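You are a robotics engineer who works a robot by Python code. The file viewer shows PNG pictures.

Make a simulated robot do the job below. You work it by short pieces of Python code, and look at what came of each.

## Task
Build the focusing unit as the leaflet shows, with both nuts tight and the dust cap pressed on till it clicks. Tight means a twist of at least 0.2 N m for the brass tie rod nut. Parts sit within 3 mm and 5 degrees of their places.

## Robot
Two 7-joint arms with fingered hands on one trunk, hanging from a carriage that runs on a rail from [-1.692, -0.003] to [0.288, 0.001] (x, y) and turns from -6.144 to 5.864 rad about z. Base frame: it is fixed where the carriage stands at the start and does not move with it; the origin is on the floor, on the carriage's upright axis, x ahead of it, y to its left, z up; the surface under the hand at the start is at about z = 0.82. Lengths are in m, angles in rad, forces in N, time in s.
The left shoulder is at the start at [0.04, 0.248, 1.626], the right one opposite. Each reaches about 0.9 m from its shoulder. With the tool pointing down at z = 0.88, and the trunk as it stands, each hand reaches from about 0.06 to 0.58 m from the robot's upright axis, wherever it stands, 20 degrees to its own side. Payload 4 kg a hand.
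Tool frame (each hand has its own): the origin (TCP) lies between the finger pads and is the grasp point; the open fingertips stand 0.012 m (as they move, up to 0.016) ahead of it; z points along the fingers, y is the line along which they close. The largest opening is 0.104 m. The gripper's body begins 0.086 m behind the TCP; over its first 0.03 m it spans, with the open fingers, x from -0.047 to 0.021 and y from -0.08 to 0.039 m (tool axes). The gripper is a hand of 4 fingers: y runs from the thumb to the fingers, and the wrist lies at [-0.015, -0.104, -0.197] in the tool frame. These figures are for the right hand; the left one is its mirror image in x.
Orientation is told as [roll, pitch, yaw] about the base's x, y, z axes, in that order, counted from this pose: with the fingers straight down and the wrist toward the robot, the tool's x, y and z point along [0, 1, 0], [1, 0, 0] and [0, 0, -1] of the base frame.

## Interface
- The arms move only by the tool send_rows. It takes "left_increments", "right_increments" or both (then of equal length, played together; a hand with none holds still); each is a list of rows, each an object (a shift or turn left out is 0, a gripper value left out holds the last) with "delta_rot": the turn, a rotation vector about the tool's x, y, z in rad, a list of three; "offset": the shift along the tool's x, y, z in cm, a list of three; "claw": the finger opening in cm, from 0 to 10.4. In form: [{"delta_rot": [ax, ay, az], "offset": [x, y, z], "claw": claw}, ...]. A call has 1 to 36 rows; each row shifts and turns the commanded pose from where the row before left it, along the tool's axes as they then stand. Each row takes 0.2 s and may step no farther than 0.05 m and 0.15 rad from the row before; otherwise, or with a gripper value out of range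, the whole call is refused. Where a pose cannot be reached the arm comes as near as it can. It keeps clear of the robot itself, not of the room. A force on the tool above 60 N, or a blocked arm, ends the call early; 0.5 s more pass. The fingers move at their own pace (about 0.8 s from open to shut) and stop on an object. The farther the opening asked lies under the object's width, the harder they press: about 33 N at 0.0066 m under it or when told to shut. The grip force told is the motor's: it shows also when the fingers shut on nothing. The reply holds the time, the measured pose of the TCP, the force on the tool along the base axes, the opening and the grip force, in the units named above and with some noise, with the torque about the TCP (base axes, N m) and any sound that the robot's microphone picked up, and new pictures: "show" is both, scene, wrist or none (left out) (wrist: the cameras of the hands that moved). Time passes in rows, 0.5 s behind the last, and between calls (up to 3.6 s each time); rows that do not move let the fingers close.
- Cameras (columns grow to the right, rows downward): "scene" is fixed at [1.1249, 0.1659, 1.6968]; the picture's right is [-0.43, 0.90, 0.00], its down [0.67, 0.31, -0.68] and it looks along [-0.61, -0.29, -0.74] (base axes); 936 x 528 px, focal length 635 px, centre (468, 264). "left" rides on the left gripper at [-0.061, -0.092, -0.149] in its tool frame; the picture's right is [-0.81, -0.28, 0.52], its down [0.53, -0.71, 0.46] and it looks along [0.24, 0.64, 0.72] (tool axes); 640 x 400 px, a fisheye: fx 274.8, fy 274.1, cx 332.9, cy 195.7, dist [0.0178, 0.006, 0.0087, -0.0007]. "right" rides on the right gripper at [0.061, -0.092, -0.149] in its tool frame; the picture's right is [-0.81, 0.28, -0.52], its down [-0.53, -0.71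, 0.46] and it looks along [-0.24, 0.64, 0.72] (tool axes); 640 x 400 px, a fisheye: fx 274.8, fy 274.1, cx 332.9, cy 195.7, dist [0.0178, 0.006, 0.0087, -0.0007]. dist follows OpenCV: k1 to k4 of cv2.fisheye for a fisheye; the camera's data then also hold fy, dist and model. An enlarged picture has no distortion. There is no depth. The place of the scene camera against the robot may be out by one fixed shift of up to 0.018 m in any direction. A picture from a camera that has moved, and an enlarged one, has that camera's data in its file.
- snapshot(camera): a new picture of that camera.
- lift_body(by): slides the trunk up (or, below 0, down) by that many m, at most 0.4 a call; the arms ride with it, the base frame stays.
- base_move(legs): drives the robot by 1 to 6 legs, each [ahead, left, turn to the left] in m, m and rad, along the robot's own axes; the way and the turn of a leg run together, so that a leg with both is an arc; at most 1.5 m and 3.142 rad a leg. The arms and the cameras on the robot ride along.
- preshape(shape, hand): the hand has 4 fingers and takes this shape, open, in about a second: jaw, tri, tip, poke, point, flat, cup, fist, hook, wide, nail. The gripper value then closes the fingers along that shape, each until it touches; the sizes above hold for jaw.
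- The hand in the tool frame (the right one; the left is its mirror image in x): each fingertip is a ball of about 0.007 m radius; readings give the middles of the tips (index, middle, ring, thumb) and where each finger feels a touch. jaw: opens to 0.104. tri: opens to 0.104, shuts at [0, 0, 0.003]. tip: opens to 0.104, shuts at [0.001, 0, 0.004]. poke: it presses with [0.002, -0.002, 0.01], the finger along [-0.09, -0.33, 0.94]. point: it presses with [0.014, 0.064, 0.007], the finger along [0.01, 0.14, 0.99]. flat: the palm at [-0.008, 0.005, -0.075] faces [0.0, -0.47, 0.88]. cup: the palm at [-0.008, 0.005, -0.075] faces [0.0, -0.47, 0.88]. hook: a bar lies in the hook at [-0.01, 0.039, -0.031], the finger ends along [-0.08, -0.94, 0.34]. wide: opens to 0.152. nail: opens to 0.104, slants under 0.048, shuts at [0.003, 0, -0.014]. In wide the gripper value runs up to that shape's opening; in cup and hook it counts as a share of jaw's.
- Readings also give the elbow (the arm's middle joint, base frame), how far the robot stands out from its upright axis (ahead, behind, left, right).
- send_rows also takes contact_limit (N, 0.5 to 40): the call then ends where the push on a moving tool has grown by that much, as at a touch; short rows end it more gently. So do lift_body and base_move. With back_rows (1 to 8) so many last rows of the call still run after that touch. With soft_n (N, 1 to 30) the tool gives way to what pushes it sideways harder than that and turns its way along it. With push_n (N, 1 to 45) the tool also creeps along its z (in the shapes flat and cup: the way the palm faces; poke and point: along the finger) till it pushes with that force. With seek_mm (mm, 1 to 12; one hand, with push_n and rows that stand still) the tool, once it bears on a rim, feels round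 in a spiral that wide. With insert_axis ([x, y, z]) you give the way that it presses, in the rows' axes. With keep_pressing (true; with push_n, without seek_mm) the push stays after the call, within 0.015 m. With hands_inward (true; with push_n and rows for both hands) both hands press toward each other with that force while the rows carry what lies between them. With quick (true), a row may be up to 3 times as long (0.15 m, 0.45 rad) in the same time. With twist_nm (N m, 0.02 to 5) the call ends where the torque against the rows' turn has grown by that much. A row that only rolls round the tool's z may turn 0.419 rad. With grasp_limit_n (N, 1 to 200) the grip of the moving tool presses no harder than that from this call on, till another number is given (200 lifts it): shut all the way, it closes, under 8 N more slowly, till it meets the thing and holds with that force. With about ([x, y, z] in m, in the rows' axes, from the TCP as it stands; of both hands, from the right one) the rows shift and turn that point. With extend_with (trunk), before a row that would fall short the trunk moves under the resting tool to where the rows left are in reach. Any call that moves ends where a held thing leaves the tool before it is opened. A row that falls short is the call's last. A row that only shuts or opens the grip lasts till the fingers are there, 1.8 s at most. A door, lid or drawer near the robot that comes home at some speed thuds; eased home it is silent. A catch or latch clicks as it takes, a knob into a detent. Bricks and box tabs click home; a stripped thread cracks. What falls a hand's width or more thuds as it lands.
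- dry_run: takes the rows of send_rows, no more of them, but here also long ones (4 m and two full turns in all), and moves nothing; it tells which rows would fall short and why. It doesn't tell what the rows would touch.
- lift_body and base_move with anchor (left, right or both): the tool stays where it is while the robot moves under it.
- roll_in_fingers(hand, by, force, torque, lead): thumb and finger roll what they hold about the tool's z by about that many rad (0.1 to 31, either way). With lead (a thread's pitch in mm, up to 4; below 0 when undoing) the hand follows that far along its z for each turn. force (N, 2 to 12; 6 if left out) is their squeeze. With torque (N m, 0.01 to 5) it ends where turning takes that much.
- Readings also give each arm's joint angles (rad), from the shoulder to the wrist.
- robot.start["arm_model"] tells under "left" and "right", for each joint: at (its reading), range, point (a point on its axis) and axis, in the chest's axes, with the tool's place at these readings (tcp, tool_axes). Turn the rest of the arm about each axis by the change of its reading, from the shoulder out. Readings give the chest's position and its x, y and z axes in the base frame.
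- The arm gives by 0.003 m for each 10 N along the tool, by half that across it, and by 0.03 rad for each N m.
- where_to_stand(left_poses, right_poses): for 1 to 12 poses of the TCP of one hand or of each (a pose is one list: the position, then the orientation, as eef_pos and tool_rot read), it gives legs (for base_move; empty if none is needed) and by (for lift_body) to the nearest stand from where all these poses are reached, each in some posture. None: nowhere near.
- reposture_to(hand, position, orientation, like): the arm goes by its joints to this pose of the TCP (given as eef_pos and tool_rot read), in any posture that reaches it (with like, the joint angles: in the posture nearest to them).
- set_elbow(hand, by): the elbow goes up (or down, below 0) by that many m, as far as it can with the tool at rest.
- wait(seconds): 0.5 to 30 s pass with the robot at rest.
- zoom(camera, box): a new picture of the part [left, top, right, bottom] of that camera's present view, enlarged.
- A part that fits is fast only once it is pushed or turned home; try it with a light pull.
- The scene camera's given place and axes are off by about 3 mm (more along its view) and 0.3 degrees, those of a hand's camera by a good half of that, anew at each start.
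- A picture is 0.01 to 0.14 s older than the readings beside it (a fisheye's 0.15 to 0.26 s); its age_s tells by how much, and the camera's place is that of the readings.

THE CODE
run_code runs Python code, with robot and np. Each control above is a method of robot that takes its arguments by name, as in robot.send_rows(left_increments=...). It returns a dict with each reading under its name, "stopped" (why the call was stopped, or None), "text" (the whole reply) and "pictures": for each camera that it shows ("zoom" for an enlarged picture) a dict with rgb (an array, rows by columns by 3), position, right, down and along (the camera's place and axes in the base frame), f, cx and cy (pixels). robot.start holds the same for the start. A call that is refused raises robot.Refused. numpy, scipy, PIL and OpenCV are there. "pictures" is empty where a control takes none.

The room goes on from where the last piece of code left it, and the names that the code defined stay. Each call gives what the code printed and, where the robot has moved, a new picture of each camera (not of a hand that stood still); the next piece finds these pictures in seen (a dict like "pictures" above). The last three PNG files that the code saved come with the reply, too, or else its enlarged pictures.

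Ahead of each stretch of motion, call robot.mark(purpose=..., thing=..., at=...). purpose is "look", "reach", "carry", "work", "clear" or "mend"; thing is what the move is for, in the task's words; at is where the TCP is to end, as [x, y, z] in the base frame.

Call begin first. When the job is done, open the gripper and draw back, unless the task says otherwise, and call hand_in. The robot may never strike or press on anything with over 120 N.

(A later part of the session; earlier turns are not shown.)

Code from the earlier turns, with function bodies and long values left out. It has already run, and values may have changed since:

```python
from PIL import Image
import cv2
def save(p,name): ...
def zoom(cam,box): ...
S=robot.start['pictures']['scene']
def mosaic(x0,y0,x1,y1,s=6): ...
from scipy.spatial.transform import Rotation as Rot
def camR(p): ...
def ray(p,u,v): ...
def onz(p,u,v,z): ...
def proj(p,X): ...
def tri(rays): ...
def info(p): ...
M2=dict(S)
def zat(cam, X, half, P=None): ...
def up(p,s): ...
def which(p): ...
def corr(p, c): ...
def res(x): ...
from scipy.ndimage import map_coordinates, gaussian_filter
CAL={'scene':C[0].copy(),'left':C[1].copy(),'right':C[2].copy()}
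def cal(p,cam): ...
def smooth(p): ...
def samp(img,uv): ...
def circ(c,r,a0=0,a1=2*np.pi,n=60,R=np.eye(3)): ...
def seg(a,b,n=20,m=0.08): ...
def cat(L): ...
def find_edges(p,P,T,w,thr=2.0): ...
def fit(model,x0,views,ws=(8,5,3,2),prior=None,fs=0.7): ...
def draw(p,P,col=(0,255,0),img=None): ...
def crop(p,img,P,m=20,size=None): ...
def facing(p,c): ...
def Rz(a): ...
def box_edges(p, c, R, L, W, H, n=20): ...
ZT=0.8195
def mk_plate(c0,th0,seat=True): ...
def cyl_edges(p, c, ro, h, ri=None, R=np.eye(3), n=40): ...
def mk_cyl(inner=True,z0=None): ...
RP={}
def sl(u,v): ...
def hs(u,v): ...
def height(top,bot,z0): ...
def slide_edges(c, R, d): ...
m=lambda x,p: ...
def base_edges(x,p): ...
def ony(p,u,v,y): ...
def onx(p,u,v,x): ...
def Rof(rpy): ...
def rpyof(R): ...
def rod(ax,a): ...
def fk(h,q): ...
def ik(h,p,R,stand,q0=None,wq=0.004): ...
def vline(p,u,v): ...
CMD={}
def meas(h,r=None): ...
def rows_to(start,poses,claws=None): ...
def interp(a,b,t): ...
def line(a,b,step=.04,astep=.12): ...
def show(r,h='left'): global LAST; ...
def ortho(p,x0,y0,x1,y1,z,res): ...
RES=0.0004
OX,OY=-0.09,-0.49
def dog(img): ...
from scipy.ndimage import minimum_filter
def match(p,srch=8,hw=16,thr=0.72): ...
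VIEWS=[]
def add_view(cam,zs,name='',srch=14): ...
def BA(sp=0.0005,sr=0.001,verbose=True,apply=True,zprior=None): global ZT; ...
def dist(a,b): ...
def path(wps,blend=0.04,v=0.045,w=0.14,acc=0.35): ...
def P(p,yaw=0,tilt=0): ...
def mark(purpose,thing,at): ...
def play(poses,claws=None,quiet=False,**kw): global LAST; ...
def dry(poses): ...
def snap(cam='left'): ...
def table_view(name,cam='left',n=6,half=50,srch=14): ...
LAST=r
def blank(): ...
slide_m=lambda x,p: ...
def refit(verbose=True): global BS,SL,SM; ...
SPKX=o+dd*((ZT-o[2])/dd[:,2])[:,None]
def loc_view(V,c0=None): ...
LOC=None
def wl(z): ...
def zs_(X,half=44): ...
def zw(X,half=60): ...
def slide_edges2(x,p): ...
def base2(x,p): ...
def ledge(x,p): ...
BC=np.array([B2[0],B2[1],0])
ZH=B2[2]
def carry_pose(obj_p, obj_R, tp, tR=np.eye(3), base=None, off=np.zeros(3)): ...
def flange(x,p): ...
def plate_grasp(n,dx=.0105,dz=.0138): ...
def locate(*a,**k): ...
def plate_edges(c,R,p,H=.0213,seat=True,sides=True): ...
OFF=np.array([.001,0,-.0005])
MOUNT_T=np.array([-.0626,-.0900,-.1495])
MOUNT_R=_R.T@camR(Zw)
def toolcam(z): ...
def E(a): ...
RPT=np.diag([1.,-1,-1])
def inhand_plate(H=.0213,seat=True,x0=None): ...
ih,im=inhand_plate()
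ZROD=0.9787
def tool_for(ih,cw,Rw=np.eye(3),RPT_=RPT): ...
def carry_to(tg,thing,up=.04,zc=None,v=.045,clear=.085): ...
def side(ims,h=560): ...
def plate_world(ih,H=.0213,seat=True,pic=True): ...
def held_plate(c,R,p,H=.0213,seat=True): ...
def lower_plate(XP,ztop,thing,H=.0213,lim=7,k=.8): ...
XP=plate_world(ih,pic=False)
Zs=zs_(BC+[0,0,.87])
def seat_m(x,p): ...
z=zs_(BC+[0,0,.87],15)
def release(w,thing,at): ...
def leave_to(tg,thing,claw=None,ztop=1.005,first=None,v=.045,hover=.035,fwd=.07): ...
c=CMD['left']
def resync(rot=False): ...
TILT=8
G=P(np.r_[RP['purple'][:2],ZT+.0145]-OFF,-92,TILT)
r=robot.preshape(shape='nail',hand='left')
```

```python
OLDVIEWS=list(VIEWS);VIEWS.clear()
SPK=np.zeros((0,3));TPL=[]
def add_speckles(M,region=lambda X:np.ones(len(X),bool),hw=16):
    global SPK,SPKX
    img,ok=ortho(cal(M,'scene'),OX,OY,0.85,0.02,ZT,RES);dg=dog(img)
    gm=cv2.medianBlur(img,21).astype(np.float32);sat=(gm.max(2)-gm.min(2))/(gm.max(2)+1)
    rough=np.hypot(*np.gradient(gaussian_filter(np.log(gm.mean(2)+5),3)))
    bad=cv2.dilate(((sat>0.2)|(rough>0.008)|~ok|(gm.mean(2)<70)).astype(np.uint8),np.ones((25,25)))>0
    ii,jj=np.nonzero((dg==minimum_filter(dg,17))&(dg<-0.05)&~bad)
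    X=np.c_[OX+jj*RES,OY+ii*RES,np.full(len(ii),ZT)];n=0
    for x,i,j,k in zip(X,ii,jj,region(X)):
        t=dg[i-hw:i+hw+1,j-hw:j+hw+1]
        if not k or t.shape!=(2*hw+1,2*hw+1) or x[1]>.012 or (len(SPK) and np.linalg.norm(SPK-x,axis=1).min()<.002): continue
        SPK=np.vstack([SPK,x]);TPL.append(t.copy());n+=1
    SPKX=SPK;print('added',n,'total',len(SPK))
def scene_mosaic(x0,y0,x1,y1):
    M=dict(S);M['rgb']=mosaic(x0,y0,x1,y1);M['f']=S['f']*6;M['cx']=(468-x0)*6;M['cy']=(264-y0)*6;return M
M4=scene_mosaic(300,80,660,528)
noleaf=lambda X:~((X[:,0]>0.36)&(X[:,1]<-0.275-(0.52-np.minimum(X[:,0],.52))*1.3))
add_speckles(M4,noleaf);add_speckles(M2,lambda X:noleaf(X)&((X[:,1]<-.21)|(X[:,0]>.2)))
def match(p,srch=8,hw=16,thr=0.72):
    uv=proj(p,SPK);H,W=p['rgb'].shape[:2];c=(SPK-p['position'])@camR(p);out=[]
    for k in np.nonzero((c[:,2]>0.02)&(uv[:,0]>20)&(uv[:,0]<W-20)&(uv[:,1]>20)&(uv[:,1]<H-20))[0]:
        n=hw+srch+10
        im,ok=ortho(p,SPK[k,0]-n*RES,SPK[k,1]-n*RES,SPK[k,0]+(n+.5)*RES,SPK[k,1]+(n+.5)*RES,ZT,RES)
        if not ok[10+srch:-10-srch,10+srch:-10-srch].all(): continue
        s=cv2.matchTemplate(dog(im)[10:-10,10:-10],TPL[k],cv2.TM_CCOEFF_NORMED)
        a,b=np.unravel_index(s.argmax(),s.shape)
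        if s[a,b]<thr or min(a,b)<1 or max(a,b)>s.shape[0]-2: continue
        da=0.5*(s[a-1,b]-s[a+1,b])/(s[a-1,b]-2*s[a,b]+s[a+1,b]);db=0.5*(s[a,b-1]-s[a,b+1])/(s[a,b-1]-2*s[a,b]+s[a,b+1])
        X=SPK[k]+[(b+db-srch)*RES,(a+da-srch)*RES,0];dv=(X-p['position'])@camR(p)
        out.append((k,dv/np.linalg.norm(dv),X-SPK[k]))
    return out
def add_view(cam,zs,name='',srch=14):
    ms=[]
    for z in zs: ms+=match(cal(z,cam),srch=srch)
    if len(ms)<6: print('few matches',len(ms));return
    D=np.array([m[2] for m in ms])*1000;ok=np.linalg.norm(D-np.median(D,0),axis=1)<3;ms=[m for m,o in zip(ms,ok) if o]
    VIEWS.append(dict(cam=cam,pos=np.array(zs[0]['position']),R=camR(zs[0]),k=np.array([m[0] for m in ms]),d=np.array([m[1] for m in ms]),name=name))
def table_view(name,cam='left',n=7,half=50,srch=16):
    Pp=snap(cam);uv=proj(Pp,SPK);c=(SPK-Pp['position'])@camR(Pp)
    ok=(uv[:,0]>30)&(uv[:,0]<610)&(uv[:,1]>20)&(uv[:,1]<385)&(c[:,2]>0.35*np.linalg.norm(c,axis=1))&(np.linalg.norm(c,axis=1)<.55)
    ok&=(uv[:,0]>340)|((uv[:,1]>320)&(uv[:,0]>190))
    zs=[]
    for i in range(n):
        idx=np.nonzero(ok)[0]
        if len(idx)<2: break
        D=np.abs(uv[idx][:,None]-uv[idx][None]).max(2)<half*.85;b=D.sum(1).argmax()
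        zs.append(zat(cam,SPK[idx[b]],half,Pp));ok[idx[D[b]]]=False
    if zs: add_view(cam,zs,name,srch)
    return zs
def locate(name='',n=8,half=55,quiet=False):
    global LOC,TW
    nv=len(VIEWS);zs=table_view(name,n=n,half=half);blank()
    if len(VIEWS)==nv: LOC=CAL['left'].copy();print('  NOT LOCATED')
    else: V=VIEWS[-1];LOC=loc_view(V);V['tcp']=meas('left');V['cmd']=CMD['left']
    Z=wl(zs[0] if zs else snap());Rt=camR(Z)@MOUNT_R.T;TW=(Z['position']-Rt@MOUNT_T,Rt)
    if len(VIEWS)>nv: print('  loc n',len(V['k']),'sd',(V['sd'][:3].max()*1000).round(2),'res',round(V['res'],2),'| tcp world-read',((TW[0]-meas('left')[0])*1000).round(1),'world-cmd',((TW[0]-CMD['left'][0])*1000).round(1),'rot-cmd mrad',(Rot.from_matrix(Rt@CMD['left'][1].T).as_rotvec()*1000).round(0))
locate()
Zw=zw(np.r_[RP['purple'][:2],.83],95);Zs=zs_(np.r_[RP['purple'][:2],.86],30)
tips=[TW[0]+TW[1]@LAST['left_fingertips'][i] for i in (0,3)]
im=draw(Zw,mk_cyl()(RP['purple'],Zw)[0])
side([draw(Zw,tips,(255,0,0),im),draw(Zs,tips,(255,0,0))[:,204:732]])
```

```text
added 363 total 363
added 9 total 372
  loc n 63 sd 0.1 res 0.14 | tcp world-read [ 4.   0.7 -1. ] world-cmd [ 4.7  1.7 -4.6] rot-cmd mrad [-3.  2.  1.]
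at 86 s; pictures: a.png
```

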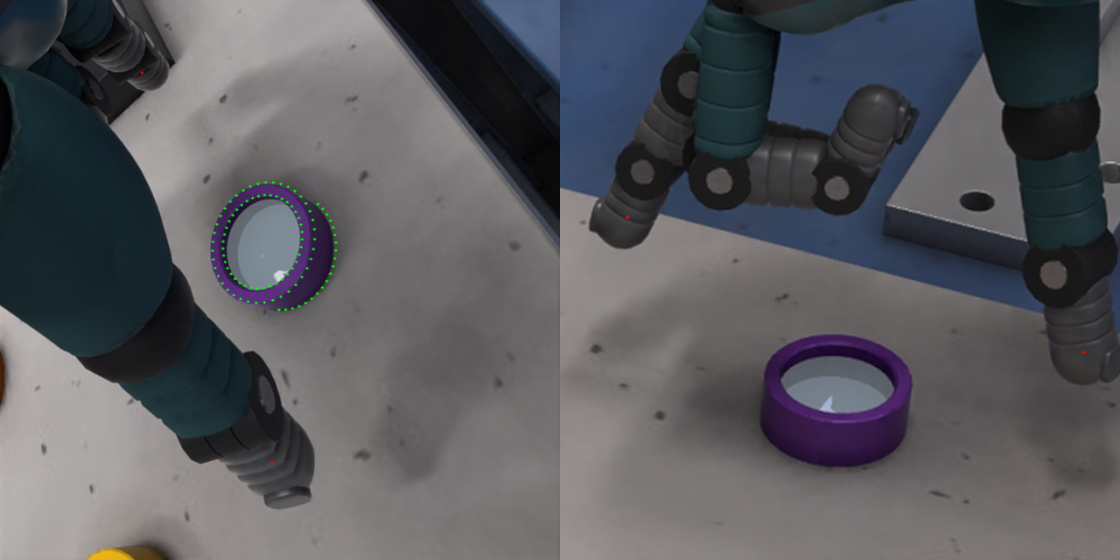

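```python
def ball(c,p,r,dirw,span=1.3,n=24):
    dv=np.array(c)-p['position'];dv/=np.linalg.norm(dv);a=dirw-dv*(dirw@dv);a/=np.linalg.norm(a);b=np.cross(dv,a)
    return circ(c,r,-span,span,n,np.c_[a,b,dv])
locate()
ims=[]
for i,t in zip((0,3),tips):
    t=TW[0]+TW[1]@LAST['left_fingertips'][i]
    A=zw(t,22);B=zs_(t,9)
    for Z in (A,B):
        im=(255*(Z['rgb']/255.)**.6).astype(np.uint8)
        im=draw(Z,ball(t,Z,.007,TW[1][:,2],3.14,40)[0],(255,0,0),im)
        im=draw(Z,ball(t+TW[1]@[-.0025,0,0],Z,.007,TW[1][:,2],3.14,40)[0],(0,255,0),im);ims.append(im)
side(ims,400)
```

```text
loc n 63 sd 0.1 res 0.14 | tcp world-read [ 4.   0.7 -1. ] world-cmd [ 4.7  1.8 -4.5] rot-cmd mrad [-3.  2.  1.]
at 100 s; pictures: a.png
```

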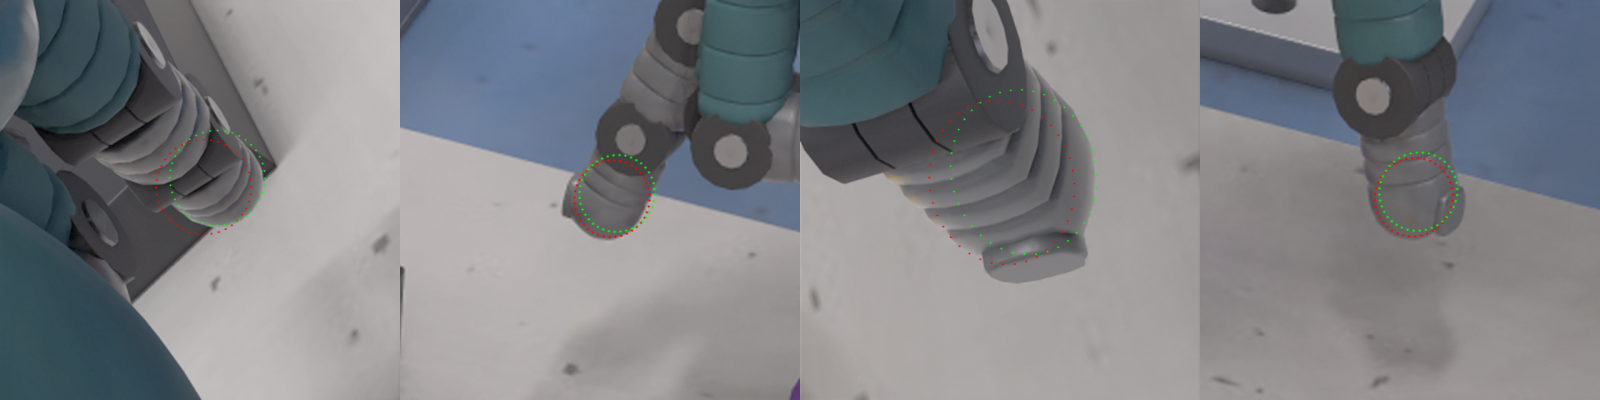

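```python
MOUNT_T=np.array([-.0607,-.0908,-.1508])
for V in OLDVIEWS+VIEWS:
    if 'tcp' in V and 'c' in V:
        R=V['R']@Rot.from_rotvec(V['c'][3:]).as_matrix();p=V['pos']+V['R']@V['c'][:3];Rt=R@MOUNT_R.T
        print(V['name'],V['tcp'][0].round(2),np.degrees(rpyof(V['tcp'][1]))[2].round(0),((p-Rt@MOUNT_T-V['tcp'][0])*1000).round(1))
Z=wl(snap());Rt=camR(Z)@MOUNT_R.T;TW=(Z['position']-Rt@MOUNT_T,Rt)
def goto_world(pw,R=None):
    return CMD['left'][0]+np.array(pw)-TW[0],CMD['left'][1] if R is None else R
def pinch_target(c,h,zt):
    # TCP (world) that puts the middle of the tips (at tool z = zt) over c, h above the table
    return np.r_[c[:2],ZT+h]-CMD['left'][1]@[-.0005,0,zt]
G=goto_world(pinch_target(RP['purple'],.0085,.0035));print(G[0])
ps=path([CMD['left'],G],v=.012)
mark('reach','purple lens',G[0])
r=play(ps+[G],claws=[4.5]*(len(ps)+1));print(r['left_fingertips'])
locate()
Zw=zw(np.r_[RP['purple'][:2],.83],60);Zs=zs_(np.r_[RP['purple'][:2],.83],20)
tips=[TW[0]+TW[1]@LAST['left_fingertips'][i] for i in (0,3)];print([(t-np.r_[RP['purple'][:2],ZT])*1000 for t in tips])
side([draw(Zw,tips,(255,0,0)),draw(Zs,tips,(255,0,0))[:,204:732]])
```

```text
l4 [ 0.45 -0.01  0.85] 2.0 [ 2.  -1.2 -0.8]
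l5 [ 0.45 -0.06  0.85] 4.0 [ 1.5 -0.7 -1.7]
l6 [ 0.4  -0.39  0.88] -63.0 [ 1.8 -0.9 -1.7]
l7 [ 0.44 -0.11  1.  ] -92.0 [ 2.4  1.8 -2. ]
l8 [ 0.44 -0.11  1.  ] -91.0 [ 1.3 -0.9 -1.8]
l9 [ 0.44 -0.11  0.87] -92.0 [ 2.3 -0.5 -1.5]
 [-0.03 -0.17  0.86] -92.0 [ 2.3 -0.1 -2.5]
 [-0.03 -0.17  0.86] -92.0 [ 2.3 -0.1 -2.5]
[-0.0372 -0.1742  0.8361]
t 103.9 stop: None | pos [-0.035, -0.1729, 0.832] rot [0.137, -0.003, -1.607] F [-0.4, -0.1, -0.2] T [0.01, -0.02, 0.03] w 0.045 g 0.1
   meas-cmd mm [ 2.2  1.3 -4.1] mrad [-3.  3. -1.] q [-0.48  0.07 -0.9   1.51 -1.06 -0.86  1.08]
    ["left joints allow a turn about the tool's z of: [3.491, -0.524]"]
[[-0.0007, 0.0302, -0.014], [0.0084, -0.0039, -0.0473], [0.0253, -0.0068, -0.0546], [-0.0011, -0.0303, -0.0142]]
  loc n 22 sd 0.13 res 0.12 | tcp world-read [ 0.8 -0.8 -2.3] world-cmd [ 3.   0.5 -6.4] rot-cmd mrad [-4.  2.  2.]
[array([ -3.6103, -30.6821,  25.6379]), array([-2.0262, 29.7988, 25.552 ])]
at 104 s; pictures: scene, left, a.png
```

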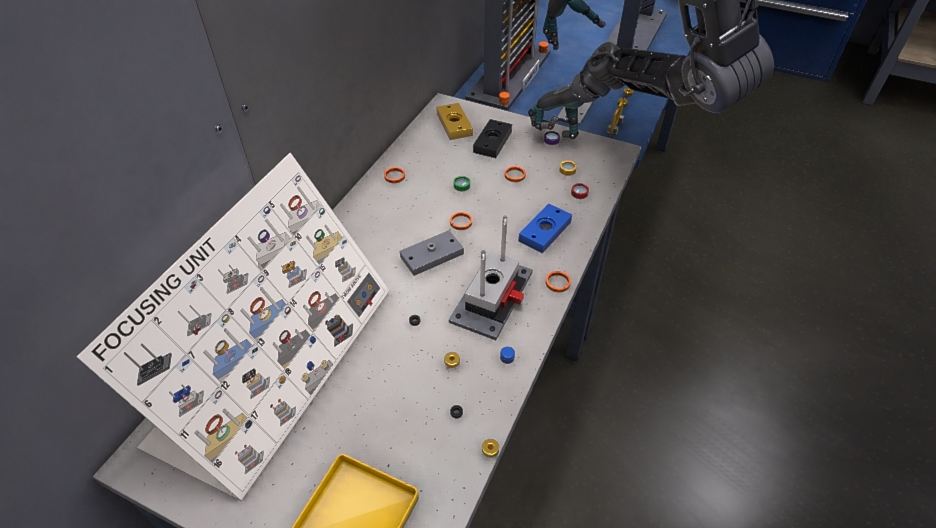

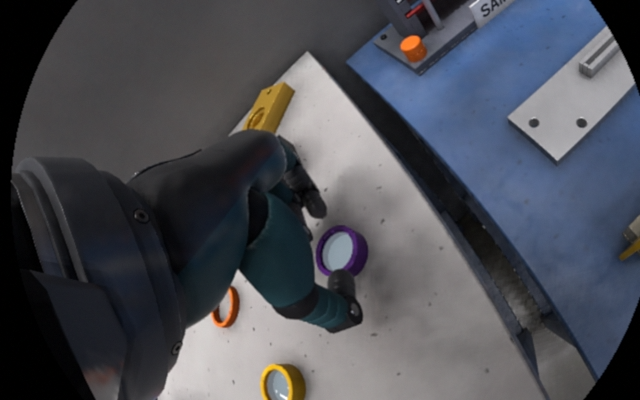

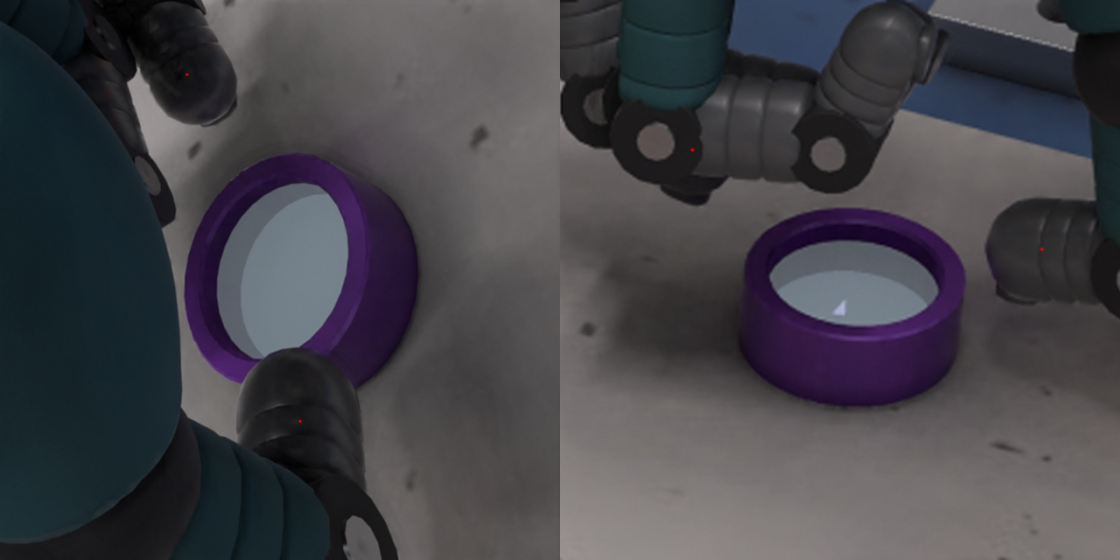

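```python
G=goto_world(pinch_target(RP['purple'],.0115,-.014));print(G[0]-CMD['left'][0])
r=play(path([CMD['left'],G],v=.008)+[G],contact_limit=4)
locate()
tips=[TW[0]+TW[1]@LAST['left_fingertips'][i] for i in (0,3)];print([(t-np.r_[RP['purple'][:2],ZT])*1000 for t in tips])
mid=(tips[0]+tips[1])/2-np.r_[RP['purple'][:2],ZT]
if abs(mid[0])<.0015 and abs(mid[2]-.0112)<.0015:
    r=play([CMD['left']],claws=[0],grasp_limit_n=10);print(r['left_fingertips'],r['text'].split('\n')[-3:])
Zw=zw(np.r_[RP['purple'][:2],.83],50);Zs=zs_(np.r_[RP['purple'][:2],.83],20)
side([draw(Zw,mk_cyl()(RP['purple'],Zw)[0]),draw(Zs,tips,(255,0,0))[:,204:732]])
```

```text
[ 0.0024  0.0006 -0.014 ]
t 105.1 stop: None | pos [-0.0324, -0.1732, 0.8177] rot [0.137, -0.003, -1.607] F [-0.8, 0.4, -0.2] T [-0.01, 0.03, 0.0] w 0.0447 g 0.0
   meas-cmd mm [ 2.4  0.4 -4.3] mrad [-3.  3. -1.] q [-0.47  0.07 -0.89  1.46 -1.08 -0.83  1.12]
    ["left joints allow a turn about the tool's z of: [3.316, -0.524]"]
  loc n 16 sd 0.13 res 0.14 | tcp world-read [ 0.4 -0.6 -0.7] world-cmd [ 2.8 -0.1 -5. ] rot-cmd mrad [-4.  2.  1.]
[array([ -1.3787, -30.738 ,  12.967 ]), array([ 0.2235, 29.7423, 12.8705])]
at 105 s; pictures: scene, left, a.png
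```

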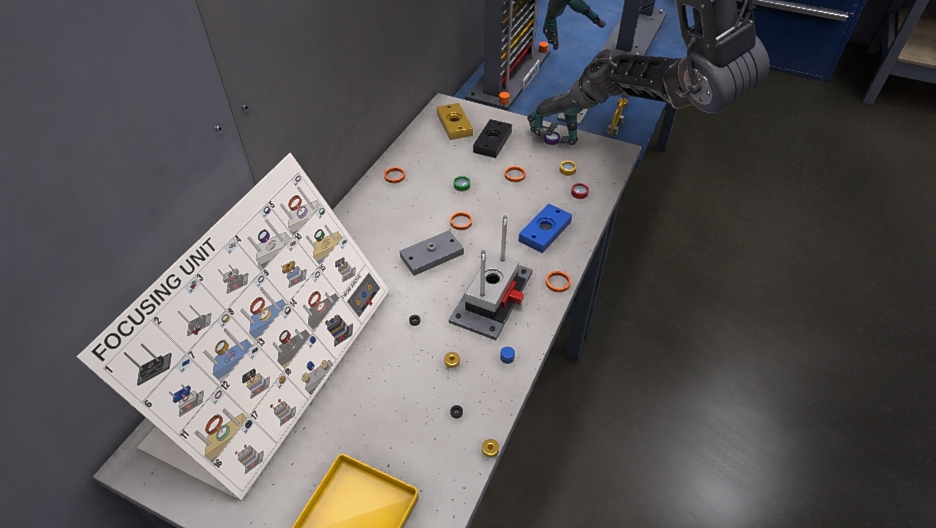

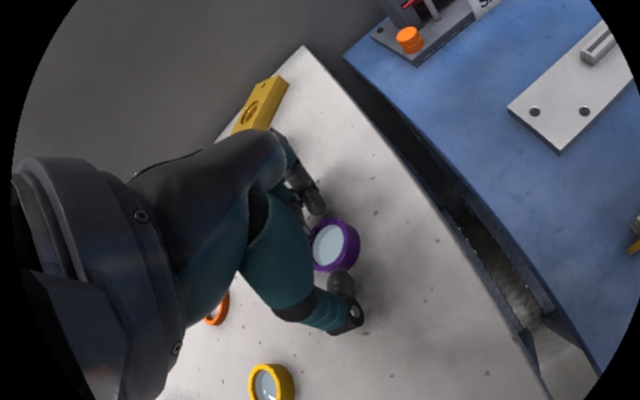

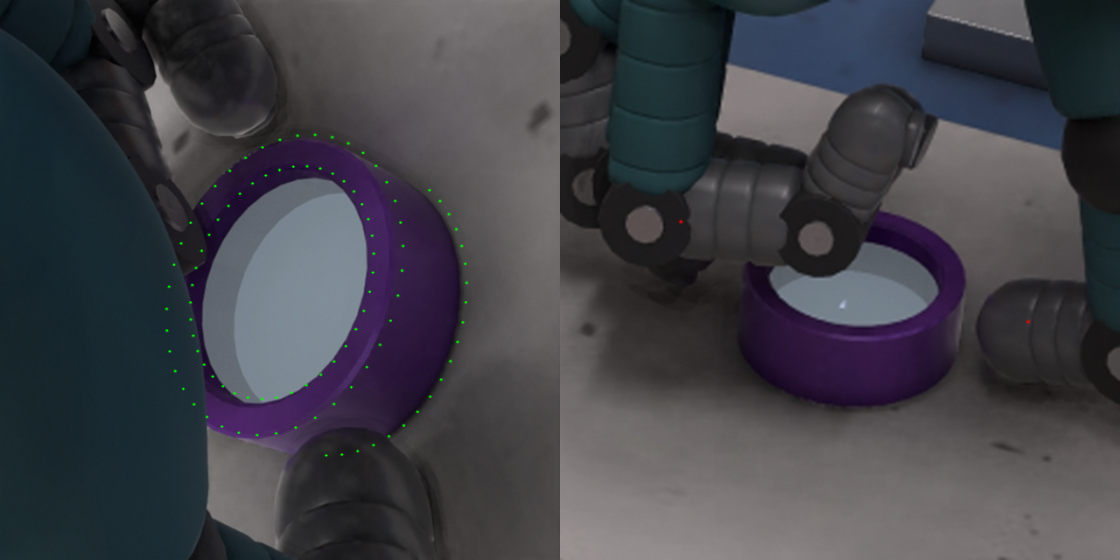

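```python
def lens_m(x,p): 
    a=facing(p,x);c=np.array([x[0],x[1],ZT+.013])
    return cat([circ(c,.0179,a-1.6,a+1.6,30),circ(c-[0,0,.013],.0179,a-1.2,a+1.2,30)])
for Z in (Zs,Zw,zw(np.r_[RP['purple'][:2],.83],50)):
    x,e,f=fit(lens_m,RP['purple'][:2],[Z],ws=(12,8,5,3));print((x-RP['purple'][:2])*1000,e,f)
locate()
x,e,f=fit(lens_m,RP['purple'][:2],[zw(np.r_[RP['purple'][:2],.83],50)],ws=(12,8,5,3));print((x-RP['purple'][:2])*1000,e,f)
V=VIEWS[-1];print(SPK[V['k']][:,:2].round(3).tolist(),V['c']*1000)
```

```text
Traceback (most recent call last):
  File "code45", line 6, in <module>
    x,e,f=fit(lens_m,RP['purple'][:2],[Z],ws=(12,8,5,3));print((x-RP['purple'][:2])*1000,e,f)
          ~~~^^^^^^^^^^^^^^^^^^^^^^^^^^^^^^^^^^^^^^^^^^^
  File "code7", line 38, in fit
    E=[find_edges(p,*model(x,p),w) for p in views]
                     ~~~~~^^^^^
  File "code45", line 3, in lens_m
    a=facing(p,x);c=np.array([x[0],x[1],ZT+.013])
  File "code7", line 58, in facing
    d=p['position']-np.array(c);return np.arctan2(d[1],d[0])
      ~~~~~~~~~~~~~^~~~~~~~~~~~
ValueError: operands could not be broadcast together with shapes (3,) (2,)
at 105 s; pictures: 319_zoom.png
```

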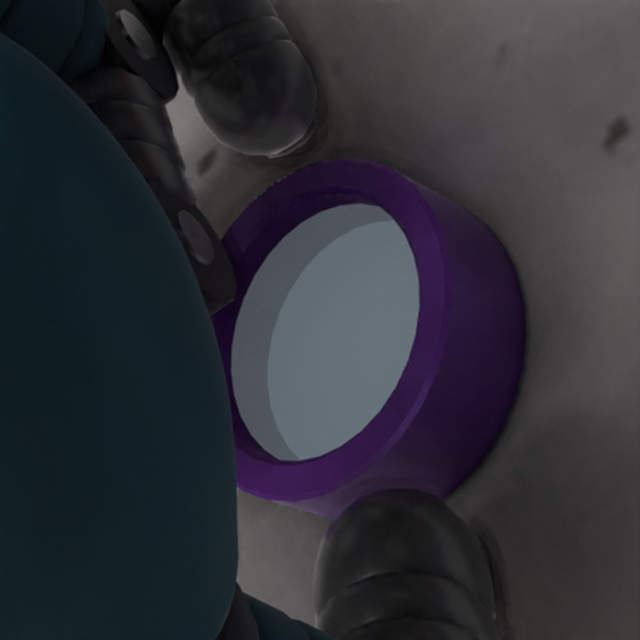

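```python
def facing(p,c): return np.arctan2(p['position'][1]-c[1],p['position'][0]-c[0])
for Z in (Zs,Zw,zw(np.r_[RP['purple'][:2],.83],50)):
    x,e,f=fit(lens_m,RP['purple'][:2],[Z],ws=(12,8,5,3));print((x-RP['purple'][:2])*1000,e,f)
locate()
x,e,f=fit(lens_m,RP['purple'][:2],[zw(np.r_[RP['purple'][:2],.83],50)],ws=(12,8,5,3));print((x-RP['purple'][:2])*1000,e,f)
V=VIEWS[-1];print(SPK[V['k']][:,:2].round(3).tolist(),V['c']*1000)
```

```text
[0.285  0.0726] 0.1937524215546938 0.9583333333333334
[ 0.8687 -0.0311] 0.39619845811713594 0.9032258064516129
[ 0.861  -0.0579] 0.35976690861505145 0.9666666666666667
  loc n 16 sd 0.15 res 0.14 | tcp world-read [ 0.4 -0.6 -0.7] world-cmd [ 2.8 -0.1 -5. ] rot-cmd mrad [-4.  2.  1.]
[ 0.9003 -0.0253] 0.4828564392952078 0.96875
[[0.08, -0.184], [0.127, -0.165], [0.082, -0.163], [0.176, -0.147], [0.063, -0.142], [0.182, -0.129], [0.13, -0.124], [0.063, -0.142], [-0.008, -0.102], [-0.078, -0.202], [-0.06, -0.384], [-0.079, -0.371], [-0.064, -0.353], [-0.07, -0.31], [-0.082, -0.27], [-0.06, -0.266]] [-0.515  -0.8757  1.8421  1.9739  1.2688 -4.597 ]
at 105 s; pictures: a.png
```

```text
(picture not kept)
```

```python
c=CMD['left'];G=(c[0]+[.001,0,-.001],c[1])
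r=play([G],claws=[4.0],grasp_limit_n=10,quiet=True)
r=play([G],claws=[0],grasp_limit_n=10);print(r['left_fingertips'])
def round_edges(c,R,p,ro,h,ri=None,top=(-np.pi,np.pi),bot=1.1):
    dv=R.T@(p['position']-c);a=np.arctan2(dv[1],dv[0])
    out=[circ(c,ro,a+top[0],a+top[1],48,R),circ(c-h*R[:,2],ro,a-bot,a+bot,24,R)]
    if ri: out.append(circ(c,ri,a+top[0],a+top[1],48,R))
    return cat(out)
RPL=(Rot.from_rotvec([0,np.radians(TILT),0]).as_matrix()).T@RPT
def inhand_round(ro,h,ri,ztop,Rn=None,half=55):
    Rn=RPL if Rn is None else Rn
    p,R=meas('left');Z=toolcam(zat('left',p+R@[-.002,0,-.012],half))
    m=lambda x,p:round_edges(x[:3],Rn@E([x[3],x[4],0]),p,ro,h,ri)
    x,e,f=fit(m,[0,0,ztop,0,0],[Z],ws=(20,14,10,6,4,3,2),prior=[.002]*3+[.04]*2)
    print('in hand mm',(x[:3]*1000).round(2),'deg',np.degrees(x[3:]).round(2),round(e,2),round(f,2));return np.r_[x,0],draw(Z,m(x,Z)[0])
ih,im=inhand_round(.0179,.013,.014,-.0155)
side([im,zs_(np.r_[RP['purple'][:2],.83],20)['rgb']])
```

```text
["left joints allow a turn about the tool's z of: [3.316, -0.524]"]
t 107.0 stop: None | pos [-0.0318, -0.1739, 0.8167] rot [0.137, -0.003, -1.607] F [-0.8, -0.3, 0.9] T [-0.01, 0.01, 0.0] w 0.0306 g 10.0
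   meas-cmd mm [ 2.  -0.3 -4.3] mrad [-3.  3. -1.] q [-0.47  0.07 -0.89  1.46 -1.07 -0.83  1.11]
    ["left joints allow a turn about the tool's z of: [3.316, -0.524]"]
[[-0.0015, 0.022, -0.014], [0.0087, -0.0026, -0.0511], [0.0245, -0.0067, -0.0596], [-0.0018, -0.0243, -0.015]]
in hand mm [ -1.77  -0.34 -16.47] deg [-1.   -0.21] 0.22 0.98
at 107 s; pictures: scene, left, a.png
```

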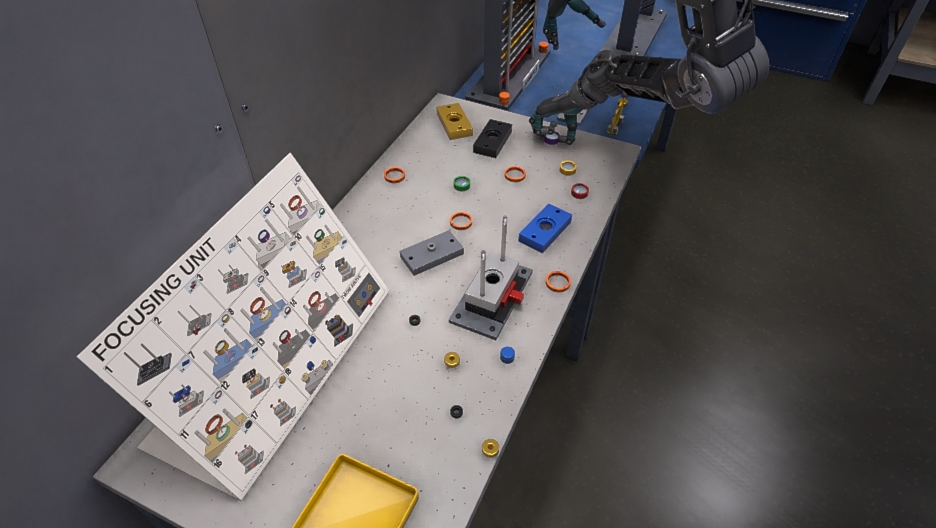

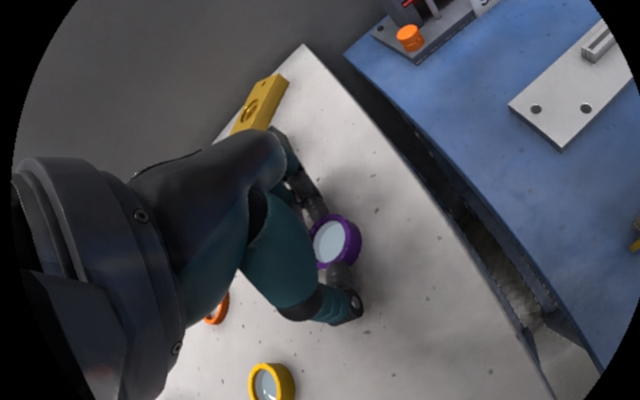

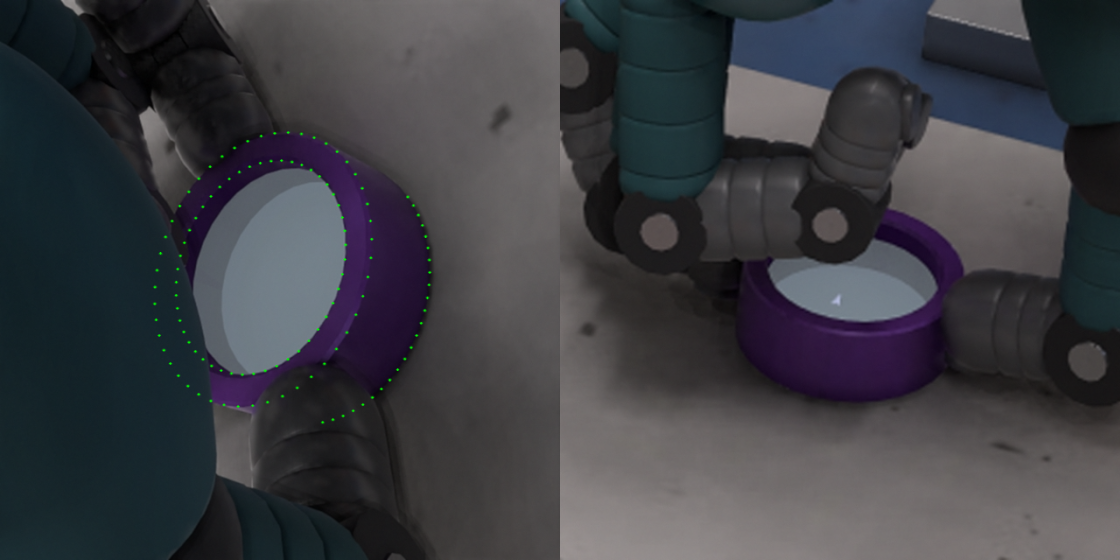

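```python
p0=np.array([.4603,.003,1.1787])+[.001,-.0005,-.0015];Rr=Rof([0,0,0])
U=dict(S);k=5;U['rgb']=cv2.resize(S['rgb'][0:200,520:680],None,fx=k,fy=k,interpolation=cv2.INTER_CUBIC);U['f']=S['f']*k;U['cx']=(468-520)*k;U['cy']=264*k;U=cal(U,'scene')
im=(255*(U['rgb']/255.)**.7).astype(np.uint8)
for z in np.arange(-.03,-.135,-.01):
    for x,col in [(-.03,(0,0,255)),(-.024,(0,255,255)),(-.018,(0,255,0)),(.035,(0,255,0)),(.041,(255,255,0)),(.047,(255,0,0))]:
        u,v=proj(U,p0+Rr@[x,0,z])[0];cv2.circle(im,(int(u),int(v)),3,col,-1)
    cv2.putText(im,str(int(round(z*1000))),(int(u)+10,int(v)+5),0,.5,(255,255,255),1)
Image.fromarray(im[100:]).save('a.png')
```

```text
at 107 s; pictures: a.png
```

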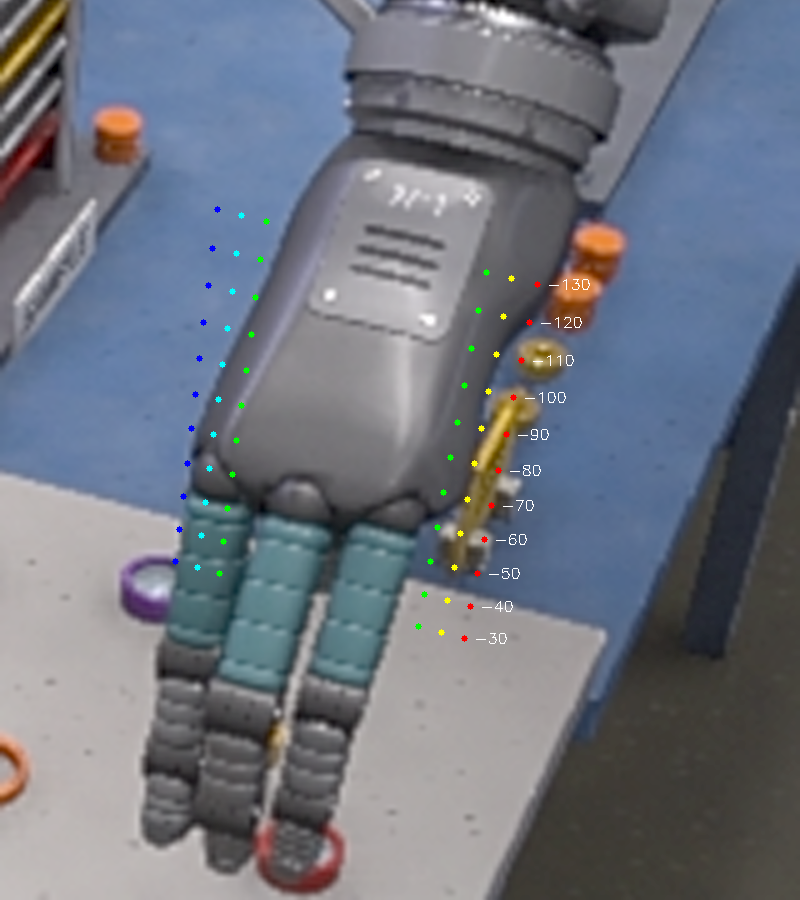

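```python
CMD['left']=(CMD['left'][0]-[-.001,.0012,.0028],CMD['left'][1])
OFF=np.array([.0015,0,-.001])
def round_tool(ih,cw,yaw=-90,Rn=None):
    # commanded pose that holds the round part level with its top middle at cw
    Rn=RPL if Rn is None else Rn
    Rp=Rn@E([ih[3],ih[4],0]);R=Rz(np.radians(yaw+90))@Rp.T
    return np.array(cw)-R@ih[:3]-OFF,R
def stack_top(name,H=.0213):
    Zs=zs_(BC+[0,0,ZTOP[0]]);m=lambda x,p:held_plate(np.r_[x[:3]],Rz(x[3]),p,H,name!='cover')
    x,e,f=fit(m,[*BC[:2],ZTOP[0],0],[Zs],ws=(5,3,2),prior=[.001,.001,.0005,.02]);print(name,'top',((x[:3]-BC)*1000).round(2),np.degrees(x[3]).round(2),round(e,2),round(f,2));return x
ZTOP=[ZH+.0213];ST=stack_top('grey')
hi=round_tool(ih,BC+[0,0,ZROD+.012+.013])
r=carry_to(hi,'purple lens',up=.05,zc=hi[0][2]+.008)
locate()
```

```text
grey top [  0.5    0.4  873.75] 0.27 0.17 0.96
16 ['every row is in reach']
t 111.1 stop: None | pos [0.456, -0.1078, 0.9867] rot [0.135, 0.02, -1.57] F [-0.3, 0.4, -0.4] T [-0.01, -0.03, 0.0] w 0.0296 g 9.8
   meas-cmd mm [ 3.5  2.7 -1.9] mrad [3. 1. 1.] q [-0.75  1.85 -0.71  2.13 -0.92 -0.7   2.33]
    ["left joints allow a turn about the tool's z of: [1.396, -2.618]"]
  loc n 283 sd 0.05 res 0.19 | tcp world-read [-0.6 -0.5 -1.1] world-cmd [ 2.9  2.1 -3. ] rot-cmd mrad [2. 3. 2.]
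at 111 s; pictures: scene, left, a.png
```

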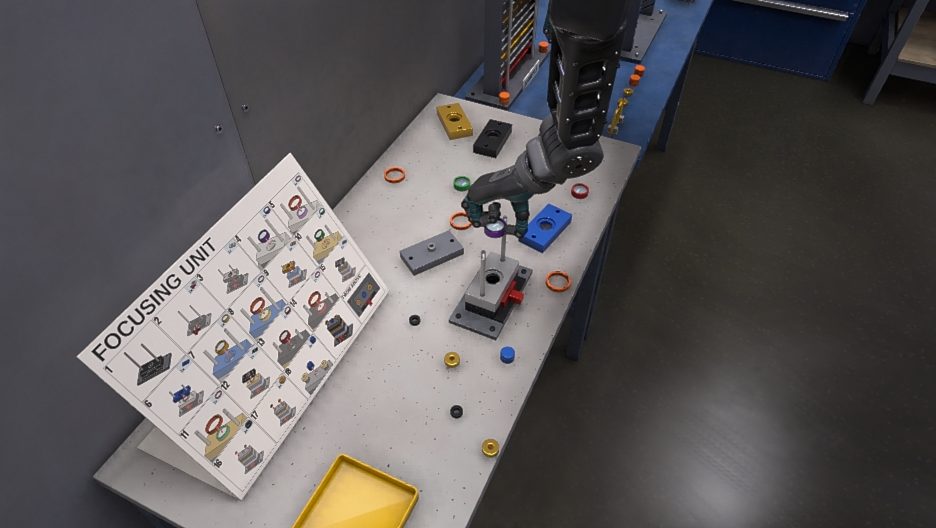

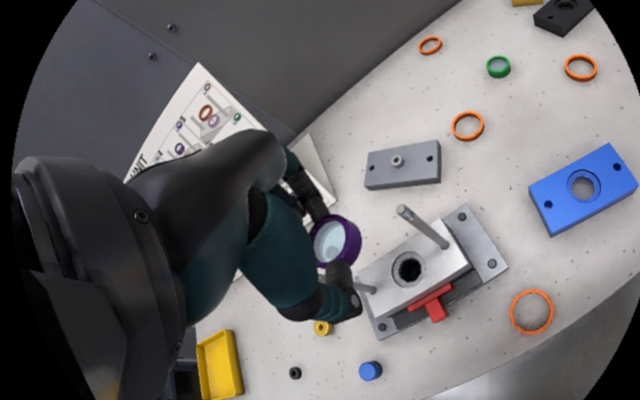

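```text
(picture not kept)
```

```python
def round_world(ih,ro,h,ri,Rn=None,pic=True,half=55,scene=True,target=None):
    Rn=RPL if Rn is None else Rn
    c0=TW[0]+TW[1]@ih[:3];nz=(TW[1]@Rn@E(ih[3:]))[:,2];a0=[-nz[1],nz[0]]
    Zw=zw(c0-[0,0,h/2],half);Zs=zs_(c0-[0,0,h/2+.003],24)
    def m(x,p):
        R=E([x[3],x[4],0])
        if p['cam']=='left':
            dv=R.T@(p['position']-x[:3]);a=np.arctan2(dv[1],dv[0])
            out=[circ(x[:3],ro,a-.3,a+3.0,48,R),circ(x[:3]-h*R[:,2],ro,a-.15,a+1.2,24,R)]
            if ri: out.append(circ(x[:3],ri,a-.6,a+3.2,48,R))
            return cat(out)
        return round_edges(x[:3],R,p,ro,h,ri,top=(-1.5,1.5),bot=1.1)
    x,e,f=fit(m,np.r_[c0,a0],[Zw,Zs] if scene else [Zw],ws=(10,6,4,3,2),prior=[.002]*3+[.04]*2)
    t=BC if target is None else np.r_[target[:2],0]
    print('  part',((x[:3]-t)*1000).round(2),'tilt',np.degrees(x[3:]).round(2),round(e,2),round(f,2),'from hand',((c0-t)*1000).round(2))
    if pic: side([draw(Zw,m(x,Zw)[0]),draw(Zs,m(x,Zs)[0])])
    return np.r_[x,0]
def round_move(X,cw,k=1.0):
    # level the held part (without turning it about the upright) and put its top middle at cw
    return carry_pose(X[:3],E([X[3]*k,X[4]*k,0]),cw,off=TW[0]-CMD['left'][0])
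XL=round_world(ih,.0179,.013,.014,pic=False)
ZTOP=[ST[2]]
b=round_move(XL,np.r_[ST[:2],ZTOP[0]+.013+.004]);a=(np.r_[b[0][:2],CMD['left'][0][2]-.015],b[1])
ps=path([CMD['left'],a,b],blend=.01,v=.025)+[b,b];print(len(ps),dry(ps))
mark('carry','purple lens into the grey plate',b[0]-[0,0,.008])
r=play(ps)
locate();XL=round_world(ih,.0179,.013,.014,target=ST)
```

```text
part [   1.95    1.23 1000.42] tilt [0.75 0.02] 0.21 0.99 from hand [   1.47    2.11 1001.71]
9 ['every row is in reach']
t 112.9 stop: None | pos [0.4515, -0.1099, 0.8776] rot [0.141, 0.006, -1.571] F [-0.4, 0.1, 0.0] T [0.03, 0.01, 0.04] w 0.0296 g 10.1
   meas-cmd mm [ 0.5  1.6 -1.3] mrad [ 2. -5. -0.] q [-0.67  1.31 -0.6   1.78 -0.96 -0.43  1.99]
    ["left joints allow a turn about the tool's z of: [0.349, -5.585]"]
  loc n 176 sd 0.03 res 0.13 | tcp world-read [ 0.7 -0.8 -2.1] world-cmd [ 1.2  0.8 -3.5] rot-cmd mrad [ 2. -3.  1.]
  part [ -1.88  -1.27 890.25] tilt [-0.48  0.3 ] 0.34 0.99 from hand [ -2.33  -0.45 891.53]
at 113 s; pictures: scene, left, a.png
```

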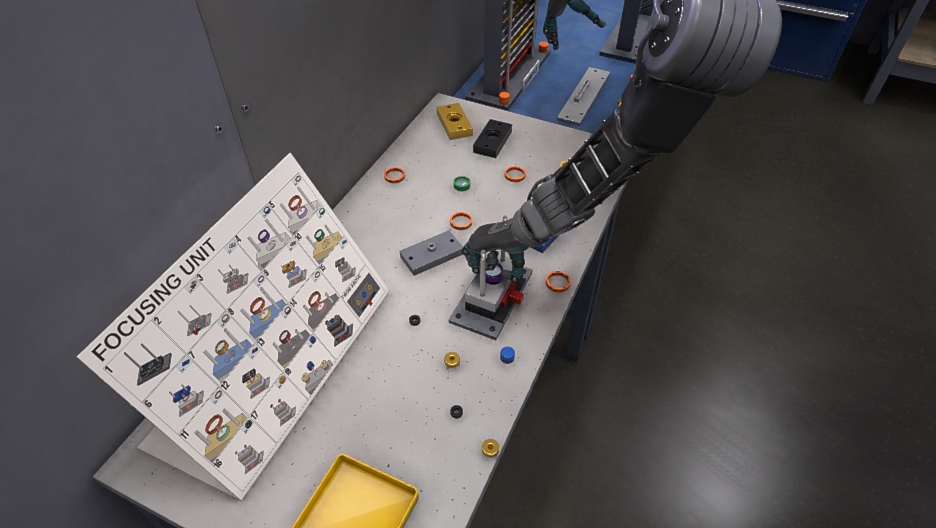

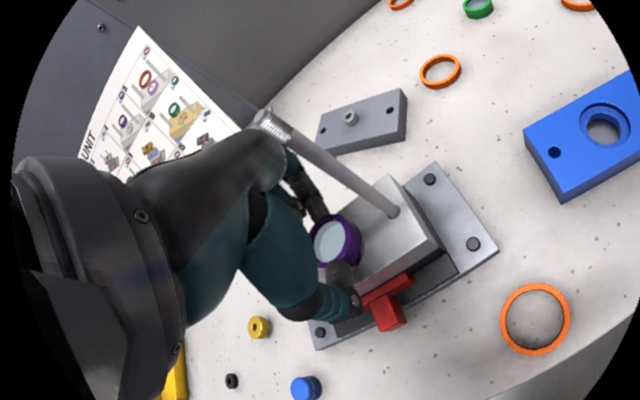

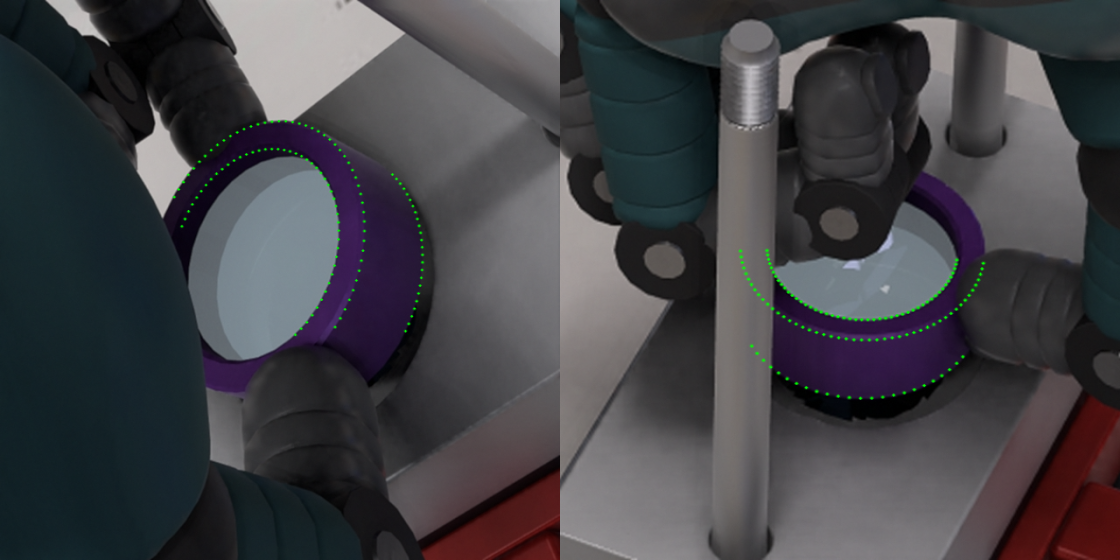

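```python
def seat_round(X,target,z_mid,z_end,thing,lim=3,k=0.5):
    a=round_move(X,np.r_[target[:2],z_mid],k);b=(a[0]+[0,0,z_end-z_mid],a[1])
    mark('carry',thing,b[0])
    r=play([a,a]+line(a,b,step=.002)+[b],contact_limit=lim)
    if r['stopped']: CMD['left']=(np.r_[b[0][:2],meas('left')[0][2]+.001],b[1])
    return r
r=seat_round(XL,ST,ZTOP[0]+.013+.002,ZTOP[0]+.008,'purple lens into the grey plate')
ih=np.r_[TW[1].T@(XL[:3]-TW[0]),ih[3:]]
locate();XL=round_world(ih,.0179,.013,.014,target=ST)
```

```text
t 114.8 stop: stopped in row 7 (left hand): the force on the tool changed by as much as was asked; the commanded pose now lies on the row's line, as far along as the tool got | pos [0.4527, -0.1089, 0.8721] rot [0.141, 0.006, -1.57] F [0.0, 0.0, 0.0] T [0.02, 0.0, 0.01] w 0.0296 g 9.9
   meas-cmd mm [-0.3  1.3  1.6] mrad [-2. -2.  1.] q [-0.66  1.29 -0.6   1.76 -0.98 -0.42  1.99]
    ["left joints allow a turn about the tool's z of: [0.349, -5.585]", "stopped in row 7 (left hand): the force on the tool changed by as much as was asked; the commanded pose now lies on the row's line, as far along as the tool got"]
  loc n 200 sd 0.04 res 0.21 | tcp world-read [ 2.1 -1.  -2.6] world-cmd [ 1.8  0.3 -3.6] rot-cmd mrad [-4. -3.  2.]
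  part [  0.22  -0.21 884.76] tilt [ 0.21 -0.81] 0.18 0.96 from hand [  0.67  -0.43 884.23]
at 115 s; pictures: scene, left, a.png
```

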